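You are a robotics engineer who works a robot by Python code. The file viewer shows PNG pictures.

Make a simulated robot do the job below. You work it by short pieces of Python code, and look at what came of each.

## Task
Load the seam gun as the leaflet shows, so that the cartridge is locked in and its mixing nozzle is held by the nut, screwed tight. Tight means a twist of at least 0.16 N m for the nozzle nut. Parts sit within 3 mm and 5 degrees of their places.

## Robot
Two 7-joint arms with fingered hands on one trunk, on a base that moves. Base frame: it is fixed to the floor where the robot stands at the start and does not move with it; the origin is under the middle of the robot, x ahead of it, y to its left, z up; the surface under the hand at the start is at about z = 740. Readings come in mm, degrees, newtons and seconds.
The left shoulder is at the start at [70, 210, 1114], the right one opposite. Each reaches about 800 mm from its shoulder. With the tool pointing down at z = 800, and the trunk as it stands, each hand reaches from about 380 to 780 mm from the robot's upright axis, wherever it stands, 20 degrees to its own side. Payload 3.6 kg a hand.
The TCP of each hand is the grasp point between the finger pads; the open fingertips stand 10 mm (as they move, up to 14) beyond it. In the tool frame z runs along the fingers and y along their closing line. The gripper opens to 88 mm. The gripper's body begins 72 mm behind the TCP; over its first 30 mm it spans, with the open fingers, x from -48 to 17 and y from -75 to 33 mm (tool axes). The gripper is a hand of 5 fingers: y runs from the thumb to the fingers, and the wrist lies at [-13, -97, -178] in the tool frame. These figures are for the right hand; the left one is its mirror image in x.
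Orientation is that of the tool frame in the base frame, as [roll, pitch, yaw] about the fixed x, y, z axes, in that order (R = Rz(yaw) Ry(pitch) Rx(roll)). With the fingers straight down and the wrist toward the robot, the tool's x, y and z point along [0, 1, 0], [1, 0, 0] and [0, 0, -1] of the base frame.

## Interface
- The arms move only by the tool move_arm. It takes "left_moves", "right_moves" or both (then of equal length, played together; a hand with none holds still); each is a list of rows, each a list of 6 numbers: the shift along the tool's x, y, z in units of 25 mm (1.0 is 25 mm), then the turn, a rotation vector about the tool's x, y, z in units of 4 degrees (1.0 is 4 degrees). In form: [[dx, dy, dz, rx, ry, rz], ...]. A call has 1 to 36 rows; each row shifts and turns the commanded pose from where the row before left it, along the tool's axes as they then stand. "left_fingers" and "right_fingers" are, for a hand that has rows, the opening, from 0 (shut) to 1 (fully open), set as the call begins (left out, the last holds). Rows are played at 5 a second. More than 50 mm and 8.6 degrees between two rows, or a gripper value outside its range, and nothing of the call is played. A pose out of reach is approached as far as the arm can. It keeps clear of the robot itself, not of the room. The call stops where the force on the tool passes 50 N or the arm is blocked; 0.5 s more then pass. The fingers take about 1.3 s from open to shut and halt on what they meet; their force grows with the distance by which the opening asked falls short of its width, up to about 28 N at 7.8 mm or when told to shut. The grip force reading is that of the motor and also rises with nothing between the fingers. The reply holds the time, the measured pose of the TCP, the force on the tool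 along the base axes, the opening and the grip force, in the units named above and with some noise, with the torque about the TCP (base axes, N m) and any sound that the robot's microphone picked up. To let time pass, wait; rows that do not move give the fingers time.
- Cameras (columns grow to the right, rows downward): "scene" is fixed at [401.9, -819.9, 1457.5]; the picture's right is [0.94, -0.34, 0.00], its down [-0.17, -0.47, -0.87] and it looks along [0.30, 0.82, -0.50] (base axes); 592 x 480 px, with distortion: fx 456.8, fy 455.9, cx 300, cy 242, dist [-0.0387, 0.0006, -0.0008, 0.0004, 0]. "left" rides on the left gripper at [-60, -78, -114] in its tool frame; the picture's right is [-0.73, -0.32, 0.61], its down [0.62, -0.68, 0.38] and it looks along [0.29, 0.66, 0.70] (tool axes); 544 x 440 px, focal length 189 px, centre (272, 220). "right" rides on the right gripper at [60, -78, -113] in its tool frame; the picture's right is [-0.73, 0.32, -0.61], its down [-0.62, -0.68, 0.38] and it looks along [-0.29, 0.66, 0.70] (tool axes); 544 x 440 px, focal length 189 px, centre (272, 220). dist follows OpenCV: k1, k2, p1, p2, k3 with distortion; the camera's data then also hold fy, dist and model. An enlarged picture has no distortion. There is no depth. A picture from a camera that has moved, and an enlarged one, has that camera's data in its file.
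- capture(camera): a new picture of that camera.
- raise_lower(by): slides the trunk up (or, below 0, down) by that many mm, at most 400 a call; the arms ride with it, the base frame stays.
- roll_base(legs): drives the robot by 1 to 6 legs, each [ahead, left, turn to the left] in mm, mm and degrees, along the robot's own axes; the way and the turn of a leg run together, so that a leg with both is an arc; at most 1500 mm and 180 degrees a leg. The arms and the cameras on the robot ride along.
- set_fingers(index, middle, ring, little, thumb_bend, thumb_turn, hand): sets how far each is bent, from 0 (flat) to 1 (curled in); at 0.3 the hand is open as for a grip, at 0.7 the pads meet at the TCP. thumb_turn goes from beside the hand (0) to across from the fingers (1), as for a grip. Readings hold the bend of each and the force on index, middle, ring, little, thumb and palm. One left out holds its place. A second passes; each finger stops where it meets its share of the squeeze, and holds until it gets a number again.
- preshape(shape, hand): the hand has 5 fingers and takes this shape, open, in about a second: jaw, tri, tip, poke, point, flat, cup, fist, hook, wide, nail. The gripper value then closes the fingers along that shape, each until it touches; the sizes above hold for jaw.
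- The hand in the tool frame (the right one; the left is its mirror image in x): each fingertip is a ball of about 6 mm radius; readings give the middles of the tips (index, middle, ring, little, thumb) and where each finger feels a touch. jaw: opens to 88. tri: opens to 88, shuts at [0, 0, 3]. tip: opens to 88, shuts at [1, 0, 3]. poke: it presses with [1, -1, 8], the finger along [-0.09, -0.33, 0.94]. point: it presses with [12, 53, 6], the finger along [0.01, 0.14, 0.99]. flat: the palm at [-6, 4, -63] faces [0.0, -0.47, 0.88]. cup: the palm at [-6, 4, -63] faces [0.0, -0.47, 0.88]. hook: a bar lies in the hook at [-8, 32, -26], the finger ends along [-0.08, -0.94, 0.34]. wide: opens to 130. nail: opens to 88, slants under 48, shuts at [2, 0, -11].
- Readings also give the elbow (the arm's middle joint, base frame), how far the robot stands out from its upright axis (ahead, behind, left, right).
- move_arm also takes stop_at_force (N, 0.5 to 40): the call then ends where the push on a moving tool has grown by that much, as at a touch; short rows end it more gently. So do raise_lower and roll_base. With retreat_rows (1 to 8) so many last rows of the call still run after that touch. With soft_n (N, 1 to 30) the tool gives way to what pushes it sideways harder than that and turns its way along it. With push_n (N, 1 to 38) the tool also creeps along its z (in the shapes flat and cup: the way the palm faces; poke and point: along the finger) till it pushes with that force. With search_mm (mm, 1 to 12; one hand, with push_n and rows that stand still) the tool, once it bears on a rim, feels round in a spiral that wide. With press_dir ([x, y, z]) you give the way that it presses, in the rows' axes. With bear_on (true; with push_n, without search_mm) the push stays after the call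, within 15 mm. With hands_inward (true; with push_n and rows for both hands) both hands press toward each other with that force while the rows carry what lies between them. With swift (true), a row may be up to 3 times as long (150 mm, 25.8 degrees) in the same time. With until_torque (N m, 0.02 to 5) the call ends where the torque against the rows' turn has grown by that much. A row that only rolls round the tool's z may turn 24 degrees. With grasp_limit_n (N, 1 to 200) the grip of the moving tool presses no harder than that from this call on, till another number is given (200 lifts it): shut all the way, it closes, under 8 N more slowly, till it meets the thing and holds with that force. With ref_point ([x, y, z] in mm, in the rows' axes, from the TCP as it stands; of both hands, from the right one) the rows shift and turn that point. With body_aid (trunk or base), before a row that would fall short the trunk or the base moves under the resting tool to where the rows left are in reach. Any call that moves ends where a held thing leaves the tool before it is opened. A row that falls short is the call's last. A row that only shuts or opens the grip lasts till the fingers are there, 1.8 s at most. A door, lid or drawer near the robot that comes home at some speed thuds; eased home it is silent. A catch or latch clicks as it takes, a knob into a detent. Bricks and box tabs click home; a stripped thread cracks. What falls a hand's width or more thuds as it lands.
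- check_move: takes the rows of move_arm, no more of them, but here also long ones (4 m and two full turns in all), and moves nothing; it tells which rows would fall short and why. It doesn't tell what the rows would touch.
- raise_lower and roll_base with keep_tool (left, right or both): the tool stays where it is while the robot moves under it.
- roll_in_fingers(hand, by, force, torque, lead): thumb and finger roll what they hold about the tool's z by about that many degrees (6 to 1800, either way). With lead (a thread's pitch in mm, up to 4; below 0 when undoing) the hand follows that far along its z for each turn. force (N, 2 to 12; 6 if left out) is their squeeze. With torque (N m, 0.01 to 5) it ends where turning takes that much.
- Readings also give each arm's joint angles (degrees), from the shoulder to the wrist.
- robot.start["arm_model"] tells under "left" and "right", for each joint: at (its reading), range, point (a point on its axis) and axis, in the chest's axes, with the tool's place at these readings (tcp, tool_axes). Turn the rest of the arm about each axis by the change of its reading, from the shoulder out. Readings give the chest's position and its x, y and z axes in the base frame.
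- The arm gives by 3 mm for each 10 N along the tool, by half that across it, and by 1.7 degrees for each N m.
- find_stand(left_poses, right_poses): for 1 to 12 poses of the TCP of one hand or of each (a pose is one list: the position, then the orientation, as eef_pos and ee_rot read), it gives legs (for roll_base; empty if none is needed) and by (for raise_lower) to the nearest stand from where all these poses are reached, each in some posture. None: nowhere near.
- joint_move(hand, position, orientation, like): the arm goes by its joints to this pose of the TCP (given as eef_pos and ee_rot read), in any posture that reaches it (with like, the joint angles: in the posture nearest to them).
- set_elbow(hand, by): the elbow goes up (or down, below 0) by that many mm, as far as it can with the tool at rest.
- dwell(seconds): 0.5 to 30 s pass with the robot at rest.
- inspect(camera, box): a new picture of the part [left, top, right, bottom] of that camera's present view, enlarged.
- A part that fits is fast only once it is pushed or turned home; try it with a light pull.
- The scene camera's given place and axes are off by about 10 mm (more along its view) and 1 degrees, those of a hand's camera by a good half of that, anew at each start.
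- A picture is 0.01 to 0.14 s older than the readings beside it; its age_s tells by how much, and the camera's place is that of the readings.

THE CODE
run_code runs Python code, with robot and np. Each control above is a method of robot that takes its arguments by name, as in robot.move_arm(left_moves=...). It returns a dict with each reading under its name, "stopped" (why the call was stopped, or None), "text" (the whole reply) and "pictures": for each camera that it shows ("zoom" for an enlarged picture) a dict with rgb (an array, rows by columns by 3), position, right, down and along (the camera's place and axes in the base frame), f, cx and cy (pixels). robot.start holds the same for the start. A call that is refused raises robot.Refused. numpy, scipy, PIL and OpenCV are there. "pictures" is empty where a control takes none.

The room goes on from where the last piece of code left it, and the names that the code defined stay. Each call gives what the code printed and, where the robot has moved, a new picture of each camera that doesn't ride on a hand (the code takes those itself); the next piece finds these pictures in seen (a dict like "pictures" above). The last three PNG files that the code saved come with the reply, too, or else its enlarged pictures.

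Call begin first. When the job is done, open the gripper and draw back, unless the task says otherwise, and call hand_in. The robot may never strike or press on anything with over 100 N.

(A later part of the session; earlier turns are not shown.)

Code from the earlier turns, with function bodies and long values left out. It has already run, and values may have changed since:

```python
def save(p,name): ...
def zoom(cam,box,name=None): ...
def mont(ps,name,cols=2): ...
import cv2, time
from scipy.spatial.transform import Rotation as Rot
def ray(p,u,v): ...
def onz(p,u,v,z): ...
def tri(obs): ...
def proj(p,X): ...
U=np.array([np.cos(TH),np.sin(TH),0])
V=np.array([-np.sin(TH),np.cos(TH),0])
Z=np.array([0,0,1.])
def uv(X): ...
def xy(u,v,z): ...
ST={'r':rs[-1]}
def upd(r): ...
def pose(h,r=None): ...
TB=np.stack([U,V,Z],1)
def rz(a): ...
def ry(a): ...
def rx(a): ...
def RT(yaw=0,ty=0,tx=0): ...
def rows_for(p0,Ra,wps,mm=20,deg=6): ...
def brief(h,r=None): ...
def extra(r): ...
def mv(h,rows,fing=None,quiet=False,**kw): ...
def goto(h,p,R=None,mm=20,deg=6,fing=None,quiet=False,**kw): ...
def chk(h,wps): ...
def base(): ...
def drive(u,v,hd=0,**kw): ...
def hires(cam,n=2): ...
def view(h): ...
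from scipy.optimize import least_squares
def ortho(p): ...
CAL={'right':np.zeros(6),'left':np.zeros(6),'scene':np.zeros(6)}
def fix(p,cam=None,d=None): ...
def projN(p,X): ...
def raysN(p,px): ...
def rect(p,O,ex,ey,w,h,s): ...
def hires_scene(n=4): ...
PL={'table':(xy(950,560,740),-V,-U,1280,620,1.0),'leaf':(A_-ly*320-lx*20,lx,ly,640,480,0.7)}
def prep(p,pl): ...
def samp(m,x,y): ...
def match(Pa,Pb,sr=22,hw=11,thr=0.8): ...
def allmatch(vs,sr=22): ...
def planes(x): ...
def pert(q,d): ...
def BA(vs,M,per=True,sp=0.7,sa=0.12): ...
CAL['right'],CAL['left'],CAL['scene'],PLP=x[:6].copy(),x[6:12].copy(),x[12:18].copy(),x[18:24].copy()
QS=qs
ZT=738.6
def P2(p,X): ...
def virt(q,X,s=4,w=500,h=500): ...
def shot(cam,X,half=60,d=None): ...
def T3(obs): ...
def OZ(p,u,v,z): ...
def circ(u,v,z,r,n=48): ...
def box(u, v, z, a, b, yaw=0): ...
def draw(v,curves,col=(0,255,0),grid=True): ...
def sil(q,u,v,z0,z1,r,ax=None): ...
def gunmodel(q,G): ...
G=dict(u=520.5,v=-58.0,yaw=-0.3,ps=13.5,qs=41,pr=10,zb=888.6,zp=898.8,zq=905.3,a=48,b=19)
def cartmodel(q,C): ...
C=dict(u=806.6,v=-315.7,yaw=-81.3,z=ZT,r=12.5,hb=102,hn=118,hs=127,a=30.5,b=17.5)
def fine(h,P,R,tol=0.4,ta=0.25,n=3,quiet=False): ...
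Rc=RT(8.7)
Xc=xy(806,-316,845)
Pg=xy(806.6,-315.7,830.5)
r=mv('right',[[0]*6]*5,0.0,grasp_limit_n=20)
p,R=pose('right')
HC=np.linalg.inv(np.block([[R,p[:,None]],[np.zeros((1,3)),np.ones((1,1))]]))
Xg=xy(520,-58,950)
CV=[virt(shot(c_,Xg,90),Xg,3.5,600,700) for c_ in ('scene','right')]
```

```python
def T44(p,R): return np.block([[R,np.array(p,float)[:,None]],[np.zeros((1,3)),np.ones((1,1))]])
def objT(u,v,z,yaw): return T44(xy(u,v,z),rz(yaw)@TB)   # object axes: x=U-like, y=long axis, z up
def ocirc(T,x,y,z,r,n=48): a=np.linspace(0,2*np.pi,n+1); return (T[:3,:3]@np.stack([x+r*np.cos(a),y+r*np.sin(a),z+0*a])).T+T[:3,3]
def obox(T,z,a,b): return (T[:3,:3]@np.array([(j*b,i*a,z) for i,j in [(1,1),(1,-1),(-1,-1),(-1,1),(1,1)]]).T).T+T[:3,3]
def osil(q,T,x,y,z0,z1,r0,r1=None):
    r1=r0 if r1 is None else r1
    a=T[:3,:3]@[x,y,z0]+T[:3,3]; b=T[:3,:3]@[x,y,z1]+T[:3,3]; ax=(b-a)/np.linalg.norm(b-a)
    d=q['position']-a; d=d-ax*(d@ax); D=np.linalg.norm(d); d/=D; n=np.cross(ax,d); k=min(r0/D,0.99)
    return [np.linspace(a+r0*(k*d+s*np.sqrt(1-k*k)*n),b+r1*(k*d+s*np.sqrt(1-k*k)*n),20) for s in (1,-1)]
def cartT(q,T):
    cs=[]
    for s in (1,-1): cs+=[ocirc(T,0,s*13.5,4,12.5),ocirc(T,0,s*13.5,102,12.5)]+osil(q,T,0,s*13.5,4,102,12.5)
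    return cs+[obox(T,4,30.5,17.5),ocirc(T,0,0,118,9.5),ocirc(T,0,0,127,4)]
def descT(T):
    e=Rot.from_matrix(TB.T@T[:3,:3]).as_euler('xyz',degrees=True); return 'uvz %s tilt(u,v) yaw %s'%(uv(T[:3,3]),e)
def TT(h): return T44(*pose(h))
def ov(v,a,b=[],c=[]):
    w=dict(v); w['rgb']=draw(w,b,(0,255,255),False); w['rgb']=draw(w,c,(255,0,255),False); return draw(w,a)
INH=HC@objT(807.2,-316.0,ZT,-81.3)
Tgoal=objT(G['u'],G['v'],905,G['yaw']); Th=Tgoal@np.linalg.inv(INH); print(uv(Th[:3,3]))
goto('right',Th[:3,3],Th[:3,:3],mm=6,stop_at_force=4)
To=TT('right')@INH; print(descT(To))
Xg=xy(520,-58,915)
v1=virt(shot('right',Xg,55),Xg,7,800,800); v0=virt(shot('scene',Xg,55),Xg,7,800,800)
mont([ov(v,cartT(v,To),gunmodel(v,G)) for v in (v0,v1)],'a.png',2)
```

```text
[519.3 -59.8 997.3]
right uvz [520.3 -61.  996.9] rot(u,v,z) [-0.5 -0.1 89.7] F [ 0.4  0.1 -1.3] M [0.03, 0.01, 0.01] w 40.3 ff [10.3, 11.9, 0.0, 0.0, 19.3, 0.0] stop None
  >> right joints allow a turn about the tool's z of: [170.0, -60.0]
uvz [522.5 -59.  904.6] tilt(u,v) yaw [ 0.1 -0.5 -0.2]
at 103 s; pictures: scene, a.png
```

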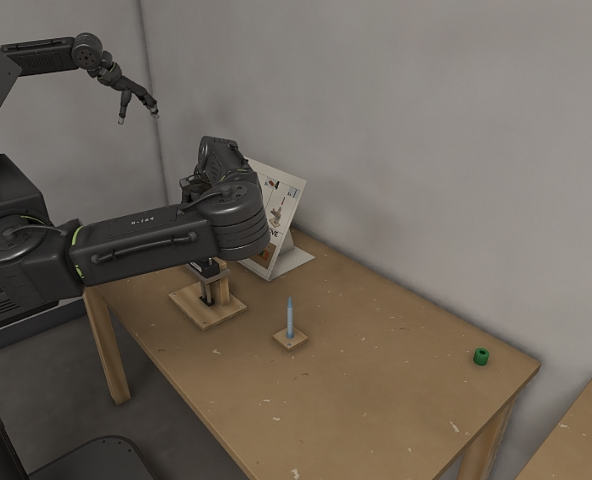

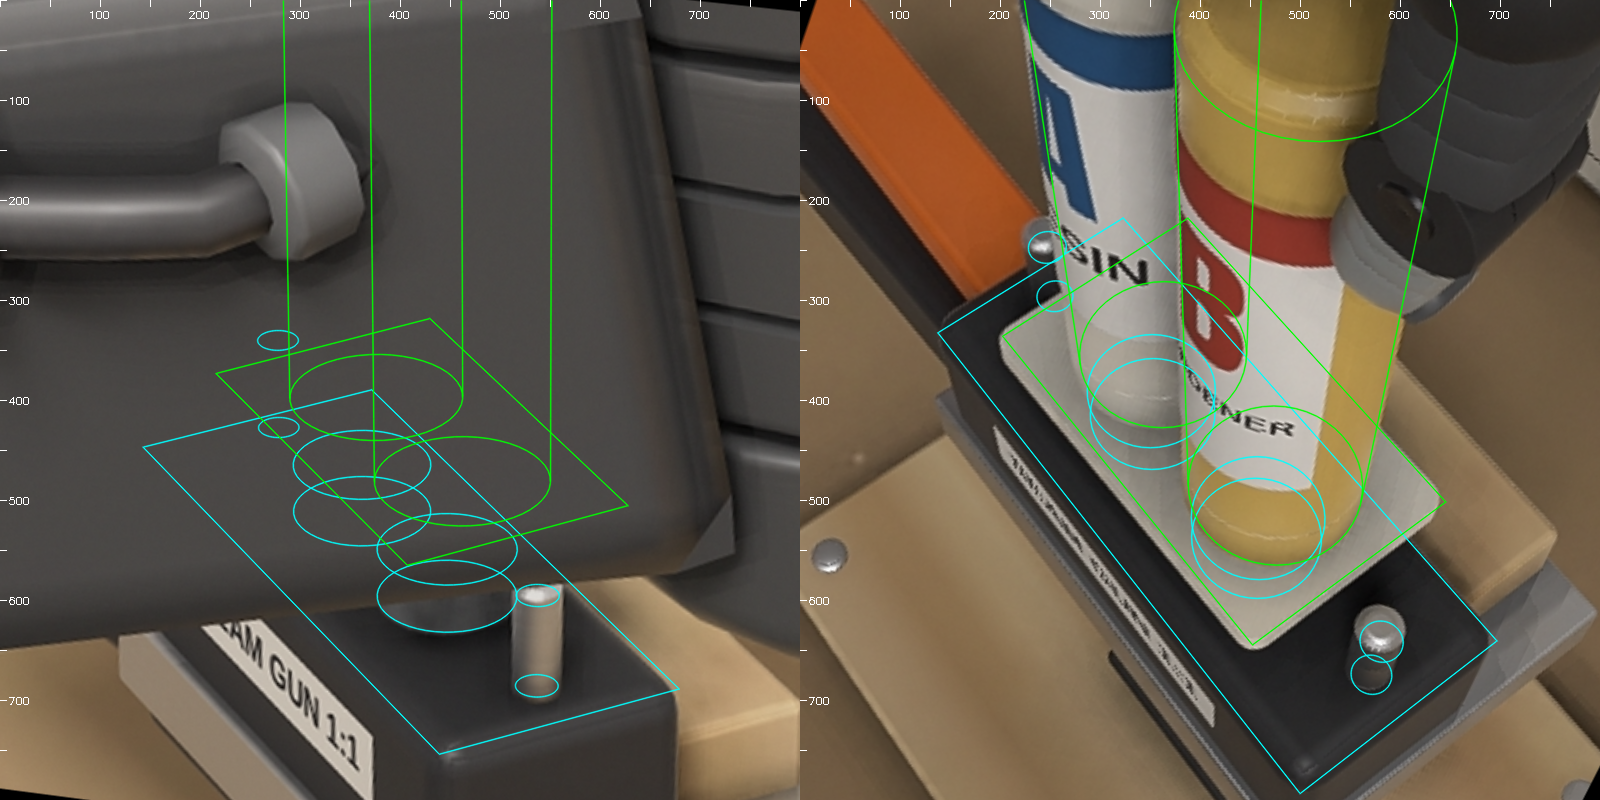

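```python
PLS=planes(PLP)
def prep2(q,pl):
    sv=dict(CAL); 
    for k in CAL: CAL[k]=np.zeros(6)
    try: return prep(q,pl)
    finally: CAL.update(sv)
PL['table']=(xy(950,560,ZT),-V,-U,1280,620,1.0)
nn,O=PLS['leaf']; nn=nn/np.linalg.norm(nn); O0=PL['leaf'][0]; PL['leaf']=(O0-nn*((O0-O)@nn),)+PL['leaf'][1:]
REF=[(pl,QS[i],prep2(QS[i],pl)) for pl in PL for i in ([0,1,2,3,5,6,7,8,9,11] if pl=='table' else [0,1,3,5,6])]
def locate(h,sr=8,n=2,verbose=True):
    v=hires(h,n); v['tcp']=pose(h); q=fix(v); Ps={pl:prep2(q,pl) for pl in PL}; X=[];px=[];k=[]
    for pl,rq,rp in REF:
        m=match(rp,Ps[pl],sr)
        if len(m)<3: continue
        m=np.array(m); nn,O=PLS[pl]; d=raysN(rq,m[:,:2]); o=rq['position']; X.append(o+d*(((O-o)@nn)/(d@nn))[:,None]); px.append(m[:,2:]); k+=[pl]*len(m)
    X=np.concatenate(X); px=np.concatenate(px)
    def res(d,raw=False):
        e=(projN(pert(q,d),X)-px)
        if raw: return e
        r=e.ravel()/0.4; return np.concatenate([np.sign(r)*np.sqrt(np.log1p(r*r))*0.6,d/np.array([3,3,3,.4,.4,.4])])
    d=least_squares(lambda d:np.concatenate([(projN(pert(q,d),X)-px).ravel(),d/np.array([3,3,3,.4,.4,.4])]),np.zeros(6),loss='soft_l1').x
    d=least_squares(res,d).x; e=np.linalg.norm(res(d,True),axis=1)
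    if verbose: print('locate',h,'n',len(X),k.count('leaf'),'med px',np.median(e).round(2),'dpos',uv(d[:3]),'drot',np.round(TB.T@d[3:],2).tolist())
    DD[h]=d; return d
DD={'left':np.zeros(6),'right':np.zeros(6)}
def shotc(h,X,half=60): 
    q=shot(h,X,half); return q if h=='scene' else pert(q,DD[h])
def TTc(h):
    p,R=pose(h); return T44(p+DD[h][:3],Rot.from_rotvec(np.radians(DD[h][3:])).as_matrix()@R)
def edgefit(views,model,T,free=(0,1,2,3,4,5),sig=(3,3,3,3,3,3),rng=(10,6,3),verbose=True,pivot=(0,0,0)):
    G_=[]
    for v in views:
        f=cv2.GaussianBlur(np.log(v['rgb'].astype(np.float32)+20),(0,0),1.3)
        G_.append((cv2.Sobel(f,cv2.CV_32F,1,0)/8,cv2.Sobel(f,cv2.CV_32F,0,1)/8))
    free=list(free); Pv=T44(pivot,np.eye(3))
    def mk(d):
        e=np.zeros(6); e[free]=d; return T@Pv@T44(e[:3],Rot.from_rotvec(np.radians(e[3:])).as_matrix())@np.linalg.inv(Pv)
    d=np.zeros(len(free))
    for R_ in rng:
        obs=[]
        for v,(gx,gy) in zip(views,G_):
            cs=model(v,mk(d)); px=[P2(v,c) for c in cs]; t=np.concatenate([np.gradient(p,axis=0) for p in px]); px=np.concatenate(px)
            n=np.stack([-t[:,1],t[:,0]],1); n/=np.linalg.norm(n,axis=1,keepdims=True)+1e-9
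            s=np.arange(-R_,R_+.01,0.25); m=(px[:,None]+s[None,:,None]*n[:,None]).astype(np.float32)
            a=cv2.remap(gx,m[...,0],m[...,1],cv2.INTER_CUBIC); b=cv2.remap(gy,m[...,0],m[...,1],cv2.INTER_CUBIC)
            g_=np.linalg.norm(a*n[:,None,:1]+b*n[:,None,1:],axis=2); j=(g_*np.exp(-0.5*(s/(1.5*R_))**2)).argmax(1); gm=g_[np.arange(len(j)),j]
            ok=(gm>0.012)&(j>0)&(j<len(s)-1); obs.append((px+s[j][:,None]*n,n,ok*np.sqrt(np.minimum(gm/0.04,1))))
        def res(d,raw=False):
            o=[((P2(v,np.concatenate(model(v,mk(d))))-p)*n).sum(1)*w for v,(p,n,w) in zip(views,obs)]
            if raw: return np.concatenate([a[w>0] for a,(p,n,w) in zip(o,obs)])
            return np.concatenate(o+[2*d/np.array(sig)[free]])
        d=least_squares(res,d,loss='soft_l1' if R_>4 else 'cauchy',f_scale=1.0).x
    if verbose: e=np.abs(res(d,True)); print('edgefit d',np.round(d,2).tolist(),'n',len(e),'med',np.median(e).round(2),'->',descT(mk(d)))
    return mk(d)
def oline(T,a,b,n=20): return np.linspace(T[:3,:3]@a+T[:3,3],T[:3,:3]@b+T[:3,3],n)
def cartE(q,T):
    a,b=31,18
    cs=[oline(T,[-b,-a+3,4],[-b,a-3,4],30),oline(T,[-b+3,-a,4],[b-3,-a,4]),oline(T,[-b+3,a,4],[-b+12,a,4],8),oline(T,[b,-a+3,4],[b,-a+12,4],8)]
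    for y,lo,hi in ((13.5,25,95),(-13.5,12,70)):
        ss=osil(q,T,0,y,lo,hi,12.5); ss.sort(key=lambda c:P2(q,c)[:,0].mean()); cs+=ss[:1] if y>0 else ss
    return cs
locate('right')
v1=virt(shotc('right',xy(520,-58,935),70),xy(520,-58,935),6,800,900)
To=edgefit([v1],cartE,TTc('right')@INH,sig=(3,3,0.3,1,1,3))
mont([ov(v1,cartE(v1,To),gunmodel(v1,G))],'a.png',1)
```

```text
locate right n 247 115 med px 0.09 dpos [-0.3 -1.1 -0.7] drot [-0.04, 0.01, -0.03]
edgefit d [-2.84, -2.15, 5.4, -0.38, 1.35, 0.97] n 117 med 0.28 -> uvz [519.3 -62.3 909.3] tilt(u,v) yaw [-0.3  0.9  0.7]
at 103 s; pictures: a.png
```

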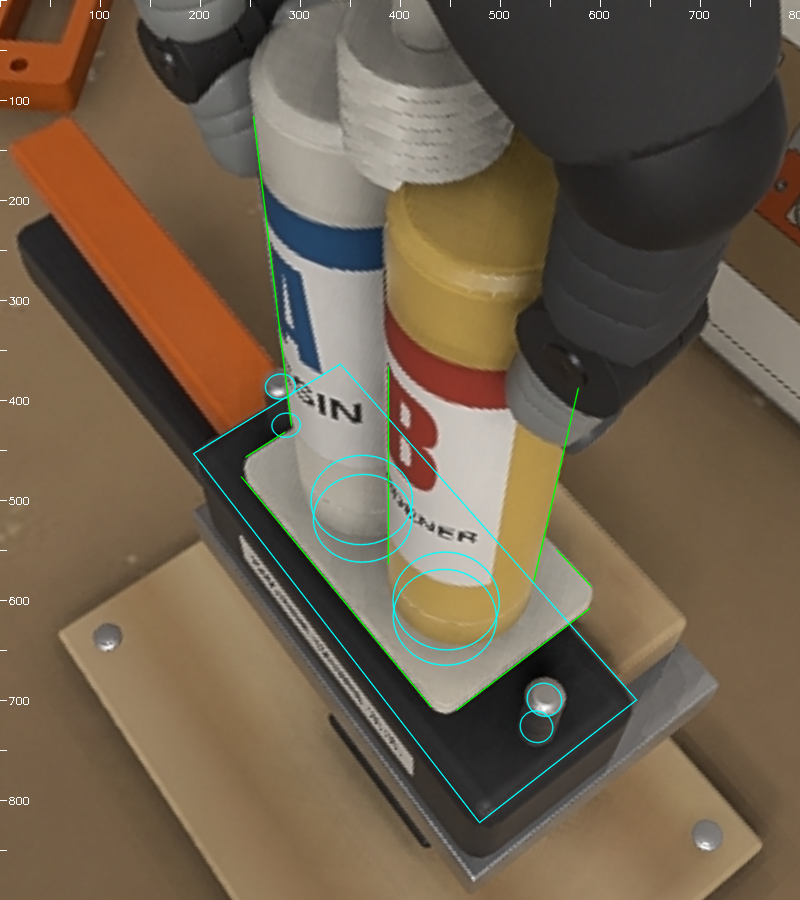

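```python
for P,R in [(xy(450,170,1010),RT(-60,0,-20)),(xy(450,170,1010),RT(-60,0,20)),(xy(450,150,1000),RT(-40,0,20)),(xy(470,120,1000),RT(-20,0,20)),(xy(470,120,1000),RT(-10,0,0))]:
    cam=P+R@np.array([-60,-78,-114.]); d=R.T@(xy(520,-58,920)-cam)
    a=d@[.29,.66,.70]; print(uv(cam),'px',272+189*d@[-.73,-.32,.61]/a,220+189*d@[.62,-.68,.38]/a,'z axis',TB.T@R[:,2],chk('left',[(P,R)]).split('\n')[0])
```

```text
[ 341.9  237.2 1090.4] px 312.5455554801499 183.98436699435752 z axis [ 0.2 -0.3 -0.9] every row is in reach
[ 380.9  169.7 1143.8] px 248.84078114011112 111.3576669119391 z axis [-0.2  0.3 -0.9] every row is in reach
[ 385.2  126.1 1133.8] px 291.0379252076987 89.73816453520826 z axis [-0.3  0.2 -0.9] every row is in reach
[ 417.2   75.4 1133.8] px 352.6609051320576 99.21712206836204 z axis [-0.3  0.1 -0.9] every row is in reach
[ 382.8   74.5 1114. ] px 403.4665111424355 129.75248390884394 z axis [ 0.  0. -1.] every row is in reach
at 103 s; pictures: scene
```

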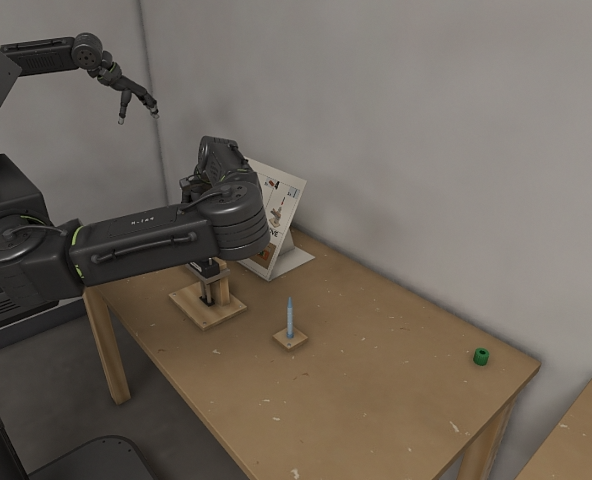

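```python
PLo,RLo=xy(490,130,995),RT(-25,0,-20)
print(chk('left',[(PLo,RLo)]))
goto('left',PLo,RLo,mm=25,deg=6,stop_at_force=None) if False else goto('left',PLo,RLo,mm=20,deg=5)
upd(robot.dwell(seconds=0.5)); brief('right')
locate('right'); locate('left',sr=14)
def cartE2(q,T):
    a,b=30.7,17.7; c=np.linalg.inv(T)@np.append(q['position'],1); sx,sy=np.sign(c[0]),np.sign(c[1])
    cs=[oline(T,[sx*b,-a+3,0],[sx*b,a-3,0],30),oline(T,[-b+3,sy*a,0],[b-3,sy*a,0]),oline(T,[sx*(b-3),-sy*a,4],[sx*(b-10),-sy*a,4],8),oline(T,[-sx*b,sy*(a-3),4],[-sx*b,sy*(a-10),4],8)]
    for y,lo,hi in ((13.5,25,70),(-13.5,25,70)):
        ss=osil(q,T,0,y,lo,hi,12.5); ss.sort(key=lambda c_:((np.linalg.inv(T)@np.append(c_[0],1))[1])*np.sign(y)); cs+=ss[1:]
    return cs
Xv=xy(520,-58,935)
vv=[virt(shotc(h,Xv,70),Xv,6,800,900) for h in ('left','right')]
To=edgefit(vv,cartE2,TTc('right')@INH,sig=(3,3,1,1,1,3))
mont([ov(v,cartE2(v,To),gunmodel(v,G)) for v in vv],'a.png',2)
```

```text
left hand would fall short: row 2 (row 2: joint 4 at its end (1 is at the shoulder); short by 31.0 mm and 4.0 degrees; the last pose is in reach with the trunk moved by -100.0 mm; with body_aid the robot looks for a place from which the rows are in reach)
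left fingertips at the last pose, as now bent (base frame): [[456.0, 286.0, 1010.0], [459.0, 300.0, 1010.0], [459.0, 314.0, 1013.0], [452.0, 328.0, 1027.0], [364.0, 299.0, 977.0]]
left uvz [ 500.9  153.3 1019.1] rot(u,v,z) [ -0.6 -16.8 -21.1] F [ 0.5 -0.6 -0.2] M [-0.03, 0.04, -0.02] w 87.5 ff [0.0, 0.1, 0.0, 0.0, 0.1, 0.1] stop None
  >> left hand out of reach, approached as far as the arm can: row 11 (row 11: joint 4 at its end (1 is at the shoulder); short by 16.0 mm and 2.0 degrees) | left joints allow a turn about the tool's z of: [20.0, 0.0]
right uvz [520.  -60.6 996.8] rot(u,v,z) [-0.4 -0.1 89.7] F [ 0.2 -0.3 -1.5] M [0.03, -0.06, -0.01] w 40.0 ff [9.1, 10.6, 0.0, 0.1, 19.2, 0.0] stop None
locate right n 242 115 med px 0.11 dpos [-0.4 -1.  -0.7] drot [-0.05, 0.02, -0.04]
locate left n 446 307 med px 0.12 dpos [-1.4 -0.7 -0.4] drot [0.06, -0.02, -0.07]
edgefit d [-0.38, 0.09, -0.05, -0.21, 1.53, 2.5] n 161 med 0.4 -> uvz [521.2 -59.7 903.8] tilt(u,v) yaw [-0.1  1.2  2.3]
at 107 s; pictures: scene, a.png
```

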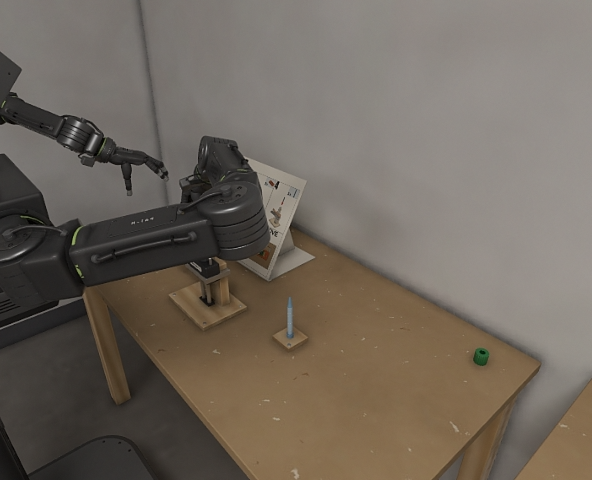

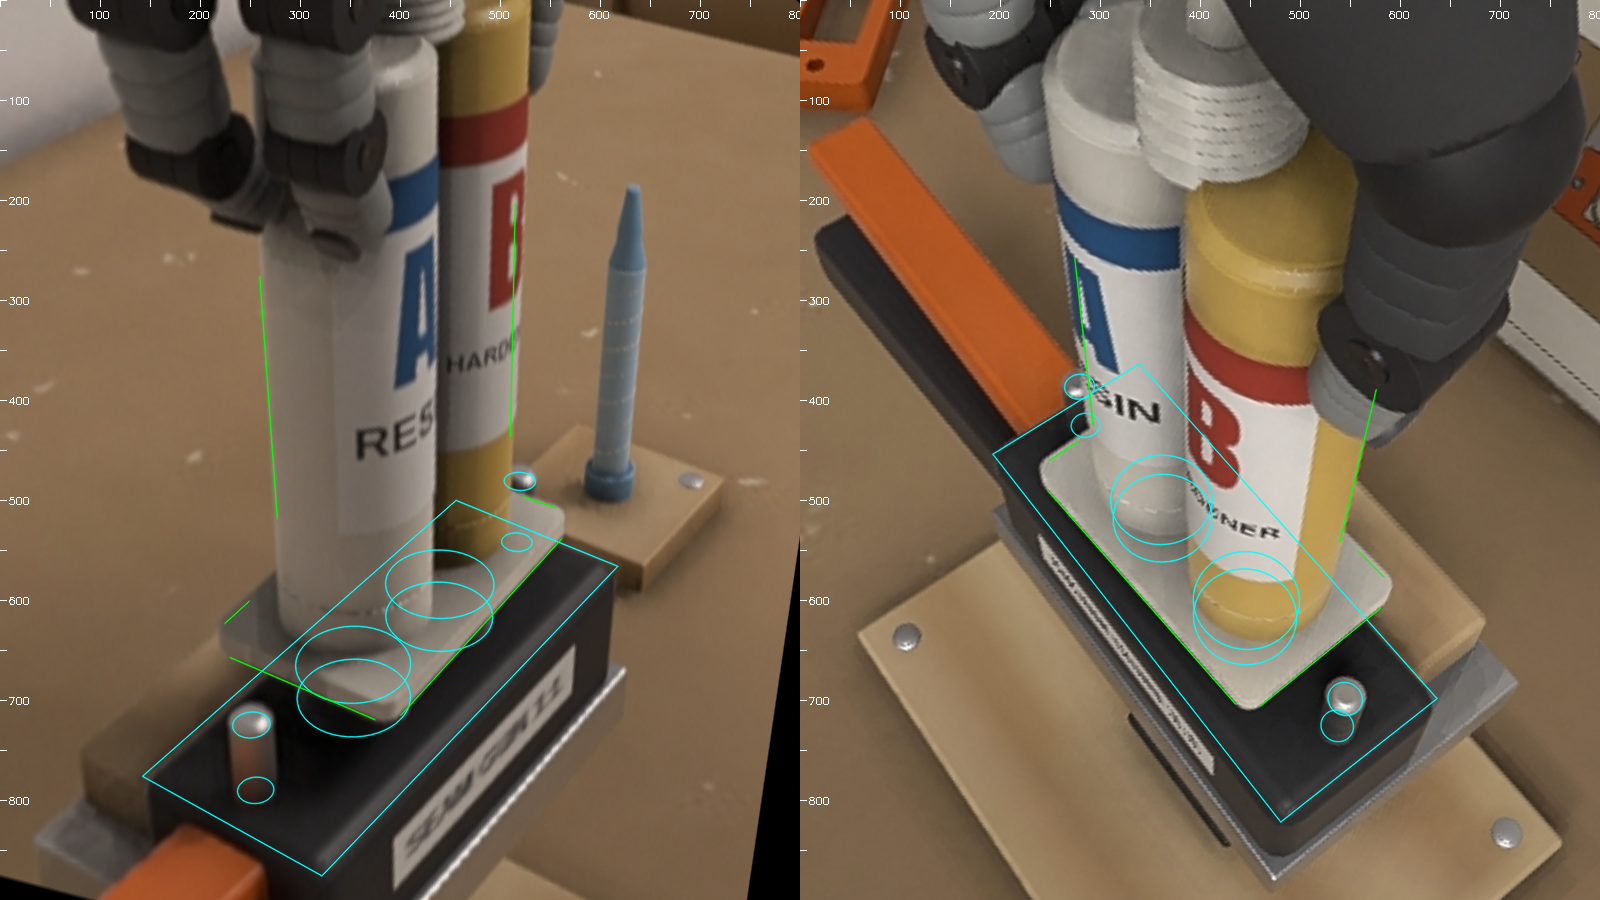

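```python
flE=lambda q,T: cartE2(q,T)[:4]
To=edgefit(vv,flE,TTc('right')@INH,free=(0,1,2,5),sig=(3,3,1,1,1,3))
INH=np.linalg.inv(TTc('right'))@To
im1=[ov(v,cartT(v,To),gunmodel(v,G)) for v in vv]
mont(im1,'a.png',2)
def servo(h,Tobj_goal,INH_,mm=4,deg=2,gain=1.0,**kw):
    Tc=TTc(h); Tg=Tobj_goal@np.linalg.inv(INH_)
    rows=rows_for(Tc[:3,3],Tc[:3,:3],[(Tg[:3,3],Tg[:3,:3])],mm,deg)
    rows=[[gain*a for a in r_] for r_ in rows]
    r=mv(h,rows+[[0]*6]*2,quiet=True,**kw); 
    if r['stopped']: print('STOP',r['stopped'])
    print('obj',descT(TTc(h)@INH_),'F',TB.T@np.array(r.get(h+'_mean force',r[h+'_wrist_force']))); return r
r=servo('right',objT(G['u'],G['v'],902,G['yaw']),INH)
```

```text
edgefit d [-0.21, 0.19, -0.02, 2.65] n 117 med 0.37 -> uvz [521.4 -59.6 903.8] tilt(u,v) yaw [ 0.  -0.4  2.4]
obj uvz [520.3 -57.2 902.3] tilt(u,v) yaw [ 0.  -0.1 -0.3] F [ 0.1  0.1 -1.3]
at 108 s; pictures: scene, a.png
```

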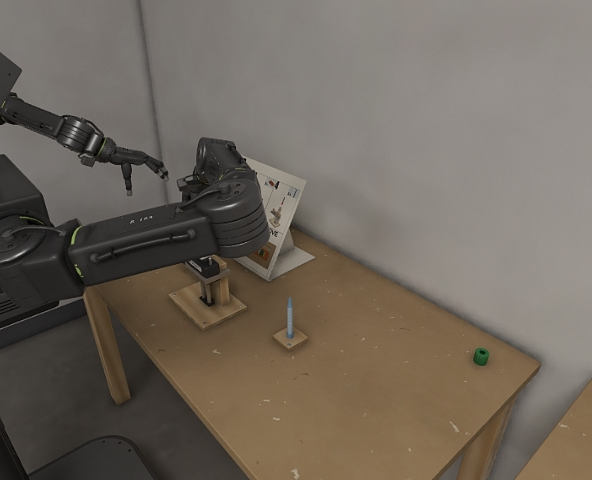

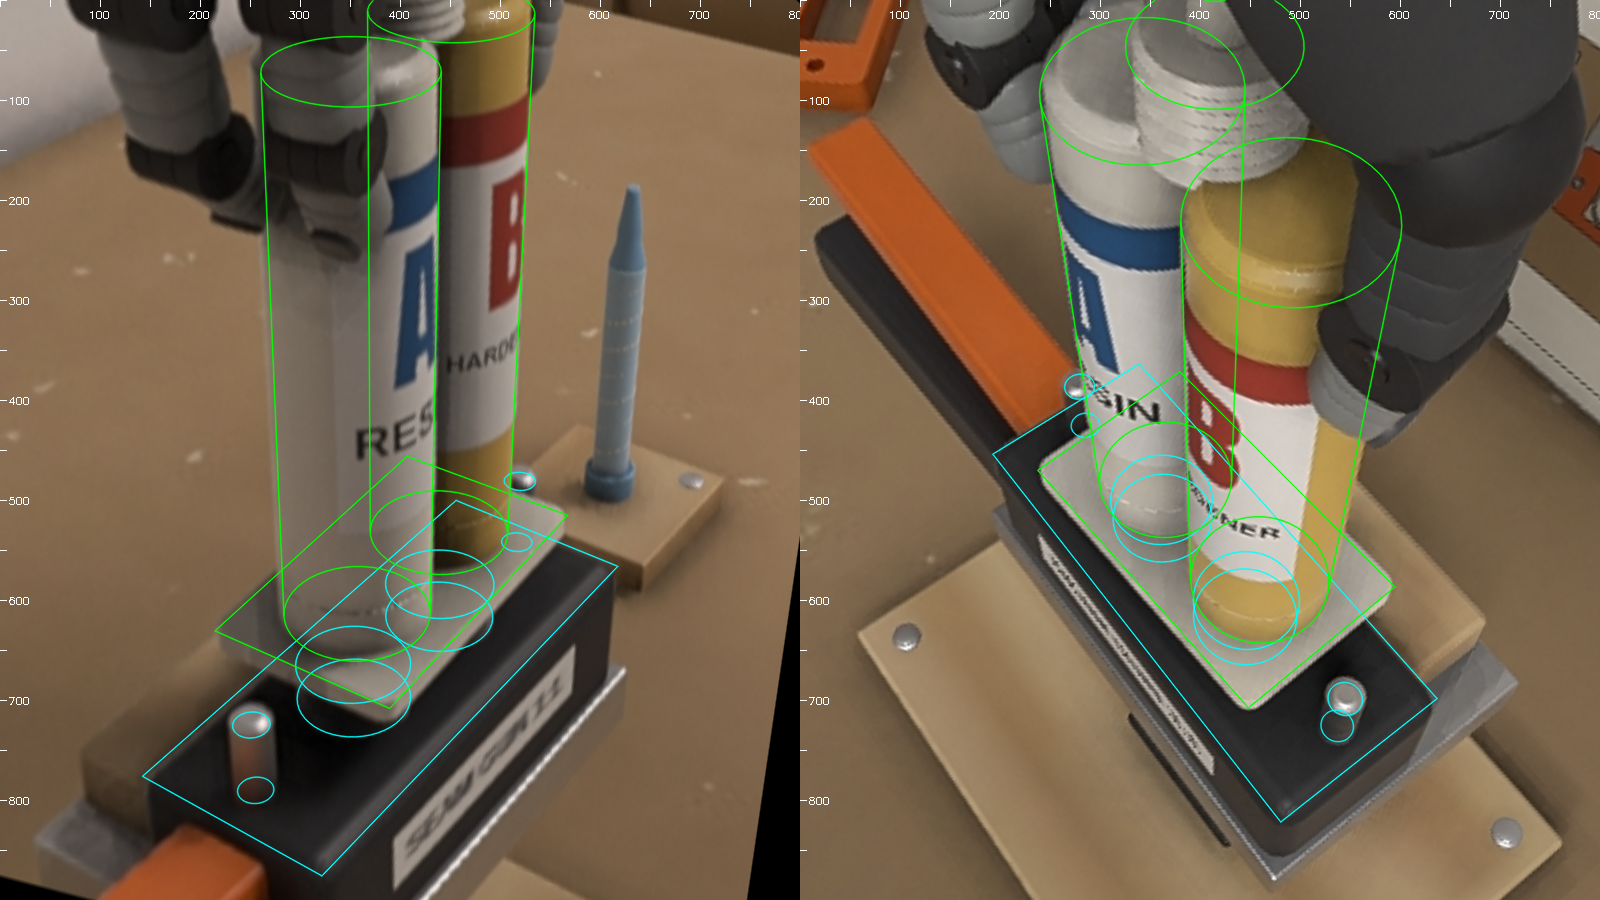

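```python
def meascart(show=True):
    global INH
    locate('right',verbose=False); locate('left',verbose=False)
    T0=TTc('right')@INH; Xv=T0[:3,3]+Z*25
    vv=[virt(shotc(h,Xv,70),Xv,6,800,800) for h in ('left','right')]
    To=edgefit(vv,flE,T0,free=(0,1,2,5),sig=(3,3,1,1,1,3),rng=(6,3))
    if show: mont([ov(v,cartT(v,To),gunmodel(v,G)) for v in vv],'a.png',2)
    return To
To=meascart(False)
e=uv(To[:3,3])[:2]-[G['u'],G['v']]; print(e)
if np.linalg.norm(e)<1.2:
    p,R=pose('right')
    r=goto('right',p-Z*14.5-xy(e[0],e[1],0)*0.3,mm=1.0,stop_at_force=4)
    upd(robot.dwell(seconds=0.5)); brief('right'); print(descT(TTc('right')@INH))
    To=meascart()
```

```text
edgefit d [1.02, -0.65, 0.53, -0.2] n 57 med 0.29 -> uvz [521.1 -57.2 902.4] tilt(u,v) yaw [ 0.1 -0.  -0.4]
[0.5 0.8]
right uvz [520.5 -59.1 981. ] rot(u,v,z) [-0.1 -0.1 87. ] F [-0.1  0.7  0.1] M [0.0, 0.01, 0.0] w 39.5 ff [10.7, 11.9, 0.0, 0.0, 19.7, 0.0] stop None
  >> right joints allow a turn about the tool's z of: [170.0, -60.0]
right uvz [520.4 -59.1 980.9] rot(u,v,z) [-0.1 -0.1 87. ] F [-1.  -0.9  0.6] M [-0.01, -0.02, 0.0] w 39.5 ff [10.5, 11.8, 0.0, 0.0, 19.6, 0.0] stop None
uvz [521.2 -57.4 887.5] tilt(u,v) yaw [ 0.1 -0.  -0.2]
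edgefit d [-1.02, -0.92, -0.38, -0.9] n 113 med 0.27 -> uvz [520.2 -57.9 889.1] tilt(u,v) yaw [ 0.2 -0.1 -1.2]
at 111 s; pictures: scene, a.png
```

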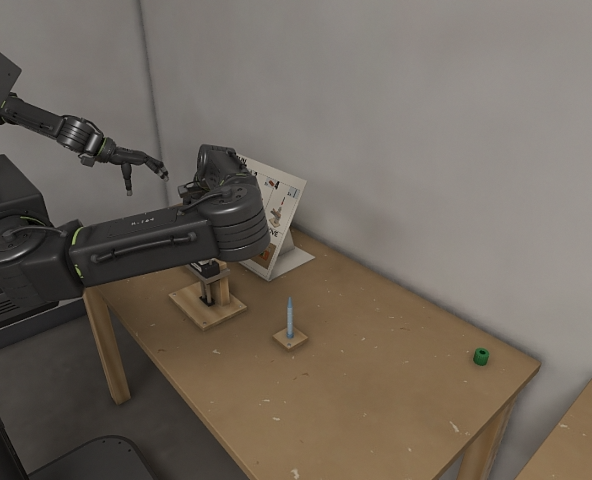

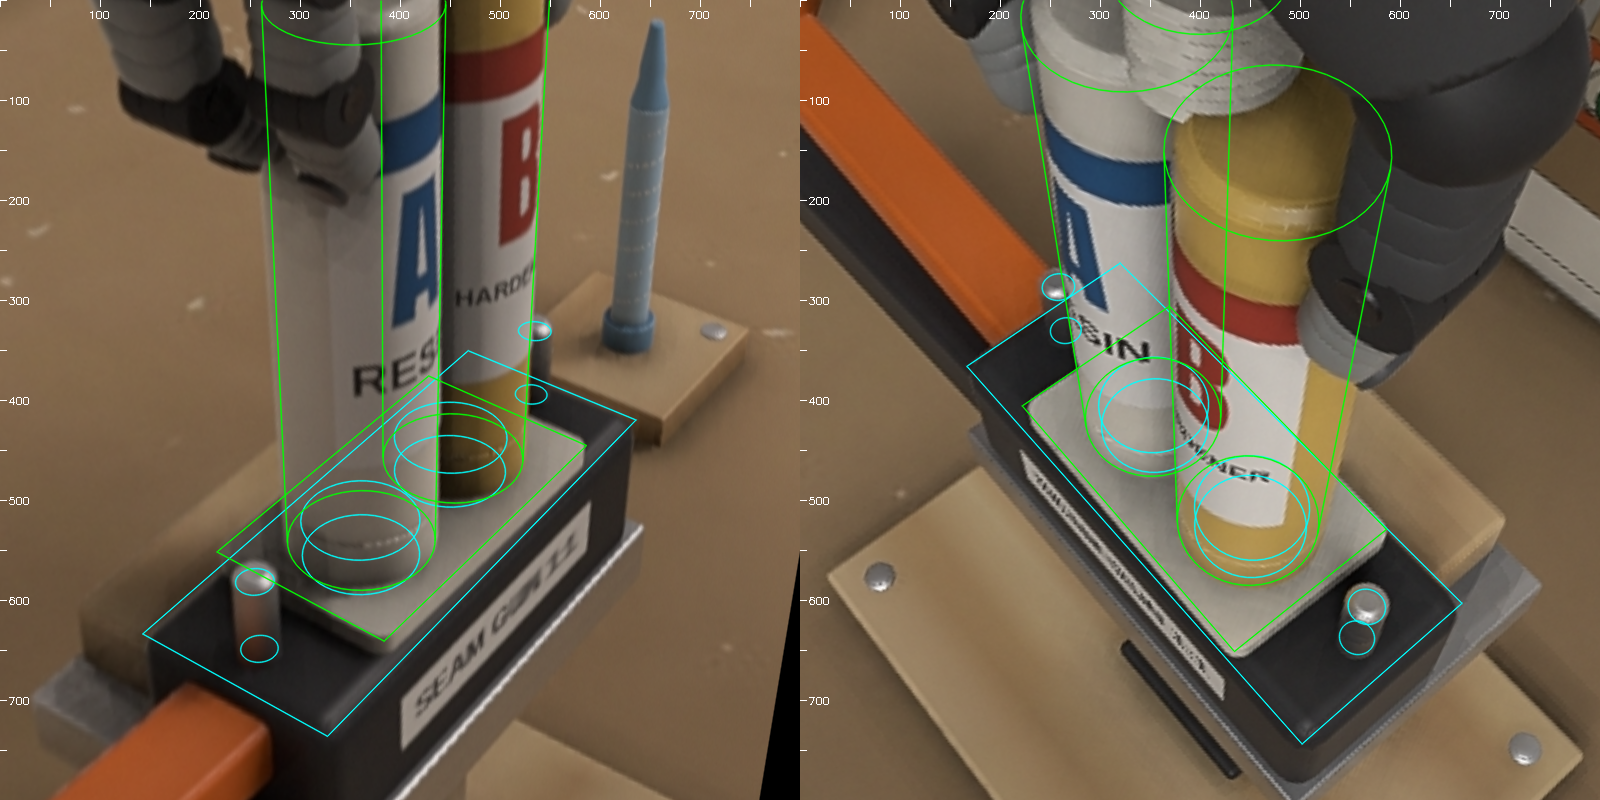

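```python
r=mv('right',[[0]*6]*10,push_n=8); print(r.get('right_mean force'),r['right_fingertips'])
To=meascart(False)
r=mv('right',[[0]*6]*6,0.85)
p,R=pose('right'); goto('right',p+Z*70,mm=8,stop_at_force=4)
locate('right',verbose=False); locate('left',verbose=False)
Xv=xy(520,-58,945); vv=[virt(shotc(h,Xv,85),Xv,5,700,900) for h in ('left','right')]
Tcart=edgefit(vv,flE,objT(520.5,-58,889,-0.5),free=(0,1,2,5),sig=(3,3,1,1,1,3),rng=(6,3))
mont([ov(v,cartT(v,Tcart)) for v in vv],'a.png',2)
```

```text
right uvz [519.9 -58.2 980.4] rot(u,v,z) [-0.2 -0.1 87. ] F [-1.4 -0.8  6.3] M [-0.03, -0.02, -0.02] w 39.5 ff [10.9, 12.3, 0.0, 0.0, 20.9, 0.1] stop None
  >> right joints allow a turn about the tool's z of: [170.0, -60.0]
[-0.76, -0.61, 5.93] [[7.6, 25.5, 2.7], [-8.4, 28.0, 2.5], [-21.2, -4.1, -54.8], [-30.8, -5.4, -58.5], [-0.3, -30.1, 1.4]]
edgefit d [-0.21, -0.08, -0.4, -1.13] n 103 med 0.32 -> uvz [520.7 -55.7 888.3] tilt(u,v) yaw [ 0.1 -0.3 -1.4]
right uvz [520.3 -58.4 980.8] rot(u,v,z) [-0.1  0.  87. ] F [ 0.5 -0.4 -0.3] M [0.0, 0.03, 0.0] w 74.2 ff [0.0, 0.0, 0.0, 0.0, 0.0, 0.0] stop None
  >> right joints allow a turn about the tool's z of: [170.0, -60.0]
right uvz [ 518.7  -58.5 1048.1] rot(u,v,z) [-0.1  0.  87. ] F [-1.1  0.6 -0.4] M [-0.03, 0.01, 0.0] w 74.2 ff [0.0, 0.0, 0.1, 0.0, 0.0, 0.0] stop None
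  >> right joints allow a turn about the tool's z of: [160.0, -50.0]
edgefit d [-0.11, -0.51, -0.25, -0.64] n 128 med 0.36 -> uvz [520.4 -58.5 888.8] tilt(u,v) yaw [ 0.   0.  -1.1]
at 120 s; pictures: scene, a.png
```

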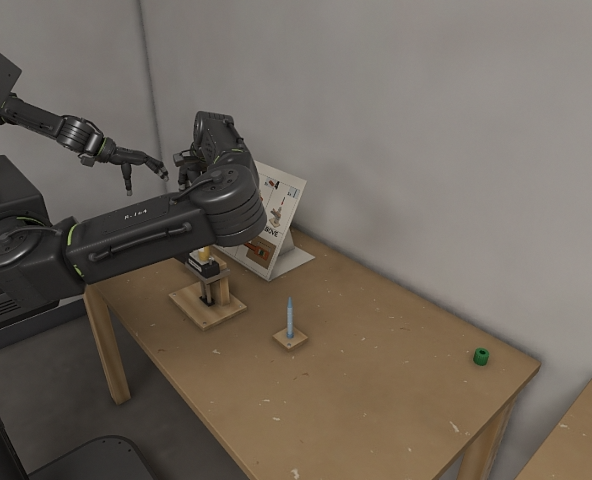

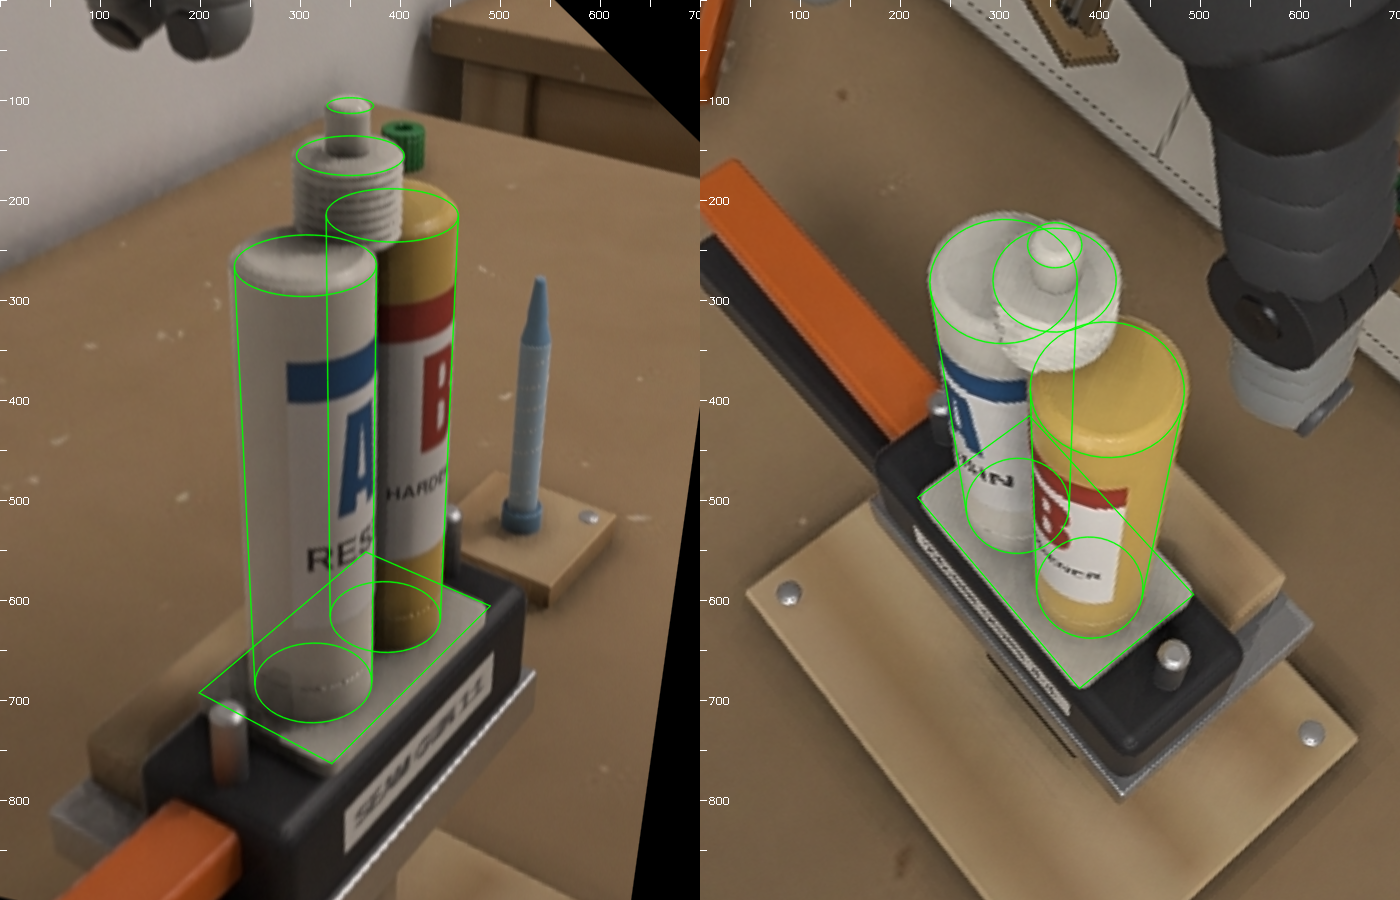

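```python
Xp=xy(606,298,750)
qa=shotc('left',Xp,70) if False else None
goto('left',xy(560,300,1040),RT(-10,0,-5),mm=20,deg=5)
P,R=xy(600,330,900),RT(-10,0,0)
t=chk('left',[(P,R)]); print(t)
if t.startswith('every'): goto('left',P,R,mm=15,deg=5)
upd(robot.dwell(seconds=0.5)); locate('left'); ql1=shotc('left',Xp,70)
P,R=xy(560,380,880),RT(-30,0,-15)
t=chk('left',[(P,R)]); print(t)
if t.startswith('every'): goto('left',P,R,mm=15,deg=5)
upd(robot.dwell(seconds=0.5)); locate('left'); ql2=shotc('left',Xp,70)
qs_=shot('scene',Xp,70)
PV=[virt(q,Xp,5,600,500) for q in (ql1,ql2,qs_,QS[1],QS[3],QS[6])]
mont([draw(v,[]) for v in PV],'a.png',3)
```

```text
left uvz [ 558.5  301.9 1040.4] rot(u,v,z) [  0.1  -5.3 -10. ] F [-0.2 -0.7  1.2] M [0.03, -0.0, 0.0] w 87.5 ff [0.0, 0.0, 0.0, 0.0, 0.1, 0.0] stop None
  >> left joints allow a turn about the tool's z of: [90.0, -90.0]
every row is in reach
left fingertips at the last pose, as now bent (base frame): [[494.0, 523.0, 898.0], [493.0, 537.0, 897.0], [490.0, 551.0, 900.0], [486.0, 563.0, 916.0], [396.0, 509.0, 900.0]]
left uvz [599.5 327.4 900.2] rot(u,v,z) [ -0.1   0.1 -10. ] F [-0.4 -0.3  0.1] M [0.01, 0.04, 0.01] w 87.5 ff [0.0, 0.1, 0.0, 0.0, 0.1, 0.0] stop None
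  >> left joints allow a turn about the tool's z of: [0.0, 0.0]
locate left n 625 564 med px 0.19 dpos [-0.   0.3  0.9] drot [0.06, -0.15, 0.01]
every row is in reach
left fingertips at the last pose, as now bent (base frame): [[436.0, 541.0, 891.0], [440.0, 555.0, 891.0], [441.0, 569.0, 893.0], [437.0, 583.0, 908.0], [342.0, 562.0, 867.0]]
left uvz [561.2 380.7 880.3] rot(u,v,z) [  0.1 -15.  -29.8] F [-0.8  0.5 -0.4] M [-0.02, -0.02, -0.02] w 87.5 ff [0.1, 0.0, 0.0, 0.0, 0.1, 0.0] stop None
  >> left joints allow a turn about the tool's z of: [80.0, 0.0]
locate left n 661 561 med px 0.14 dpos [-1.7  0.5  0.3] drot [0.03, -0.07, 0.0]
at 128 s; pictures: scene, a.png
```

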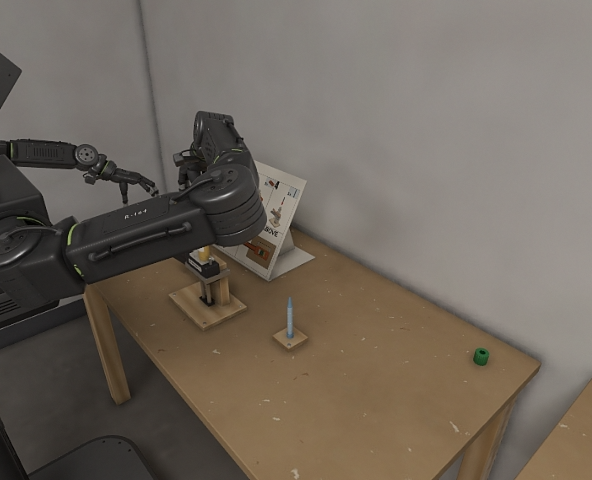

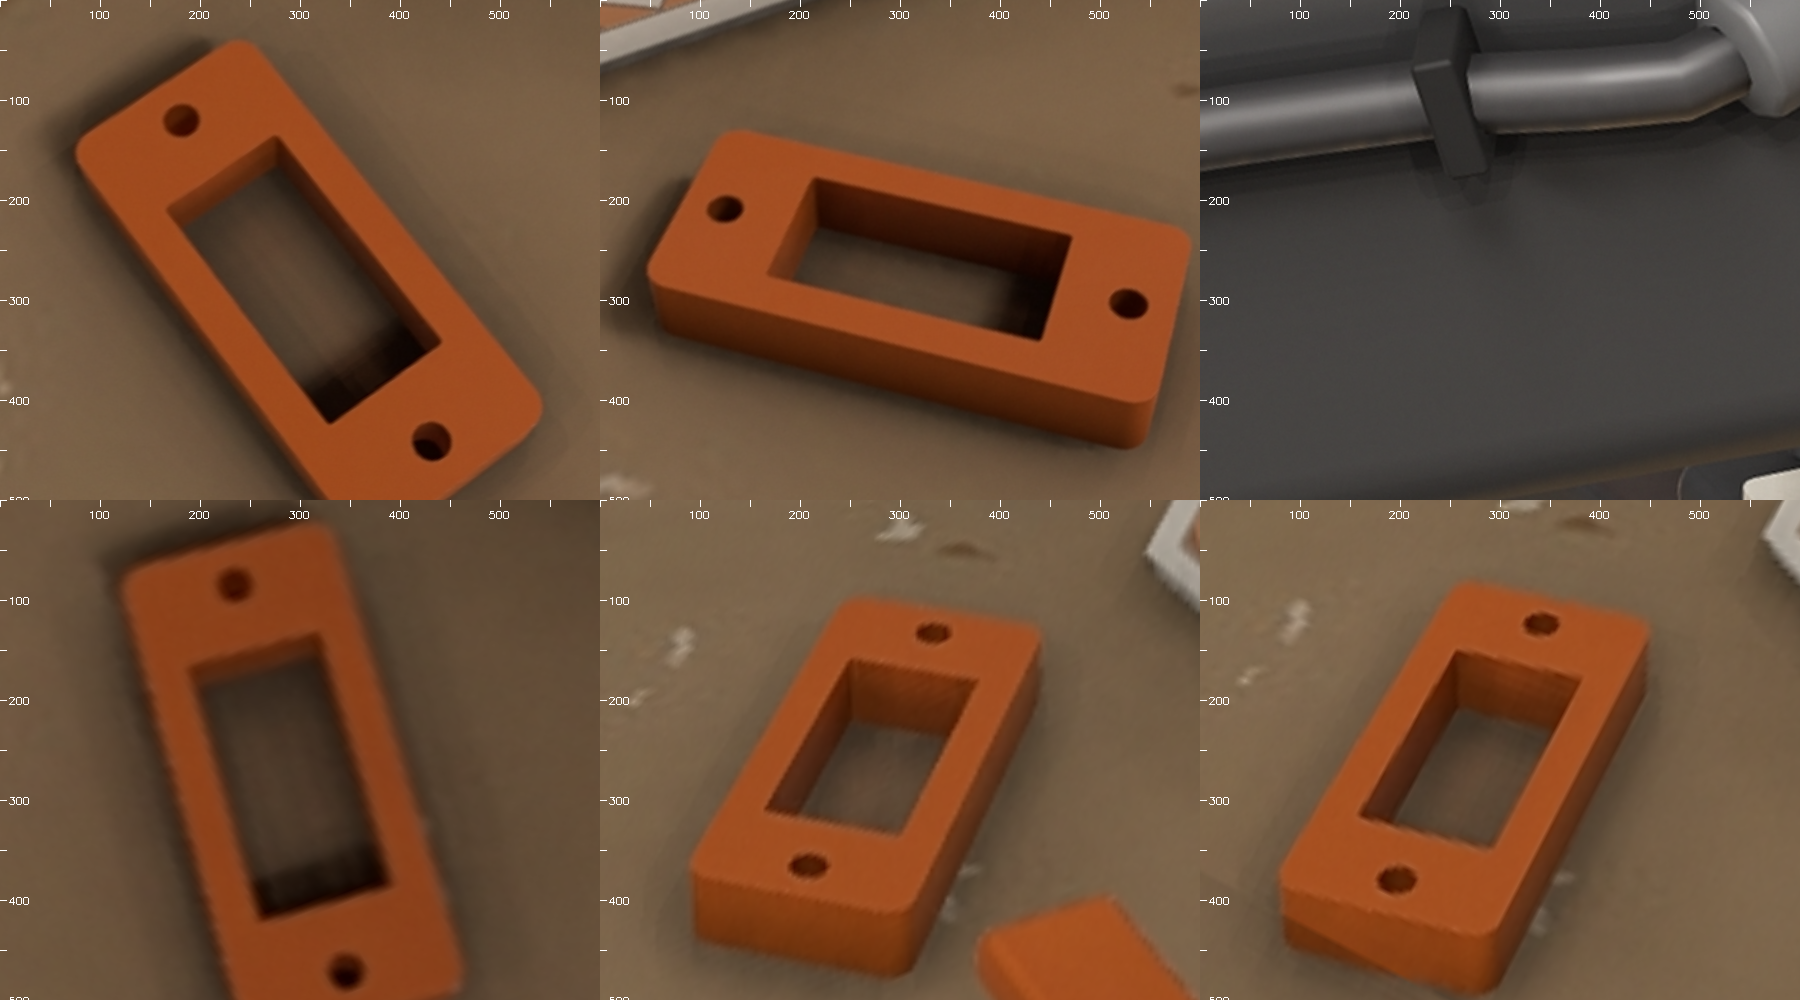

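```python
p=PV
h1=T3([(p[0],181,120),(p[1],125,209),(p[3],234,85),(p[4],333,133),(p[5],341,124)]); h2=T3([(p[0],432,441),(p[1],528,303),(p[3],346,471),(p[4],208,365),(p[5],197,379)])
print(h1,h2,np.linalg.norm(h1[0]-h2[0]))
w=[T3(o)[0] for o in ([(p[0],166,210),(p[1],167,274),(p[4],251,158),(p[5],256,150)],[(p[0],278,135),(p[1],215,177),(p[4],380,180),(p[5],383,177)],[(p[0],442,343),(p[1],473,236),(p[4],302,335),(p[5],290,350)],[(p[0],329,425),(p[1],440,341),(p[4],164,310),(p[5],158,317)])]
print(w,[np.linalg.norm(w[i]-w[(i+1)%4]).round(1) for i in range(4)])
c=(h1[0]+h2[0])/2; d=h1[0]-h2[0]; yawp=np.degrees(np.arctan2(-d[0],d[1])); print(c,yawp)
PH=c[2]-ZT
def plateT(q,T): return [obox(T,PH,52,22),obox(T,0,52,22),obox(T,PH,26.7,13.3),ocirc(T,0,41,PH,3.5),ocirc(T,0,-41,PH,3.5)]
Tp=objT(c[0],c[1],ZT,yawp)
PV=[virt(q,Tp[:3,3],5,640,560) for q in (ql1,ql2,QS[6])]
mont([draw(v,plateT(v,Tp)) for v in PV],'a.png',3)
print('trigger end', T3([(QS[0],110,452),(QS[3],272,191),(QS[6],(668-544)*2,(663-440)*2)]))
```

```text
(array([627.8, 326.4, 754.6]), [0.0, 0.0, 0.1, 0.1, 0.0]) (array([571.3, 266.9, 754.8]), [0.1, 0.1, 0.0, 0.1, 0.0]) 82.01265807027542
[array([608.2, 325.4, 754.8]), array([628.1, 306.5, 754.8]), array([590.7, 267.5, 754.5]), array([571. , 286.3, 754.6])] [np.float64(27.4), np.float64(54.0), np.float64(27.2), np.float64(53.9)]
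[599.5 296.7 754.7] -43.52930641392394
trigger end (array([527.4,  94.8, 883. ]), [3.7, 7.2, 3.6])
at 128 s; pictures: a.png
```

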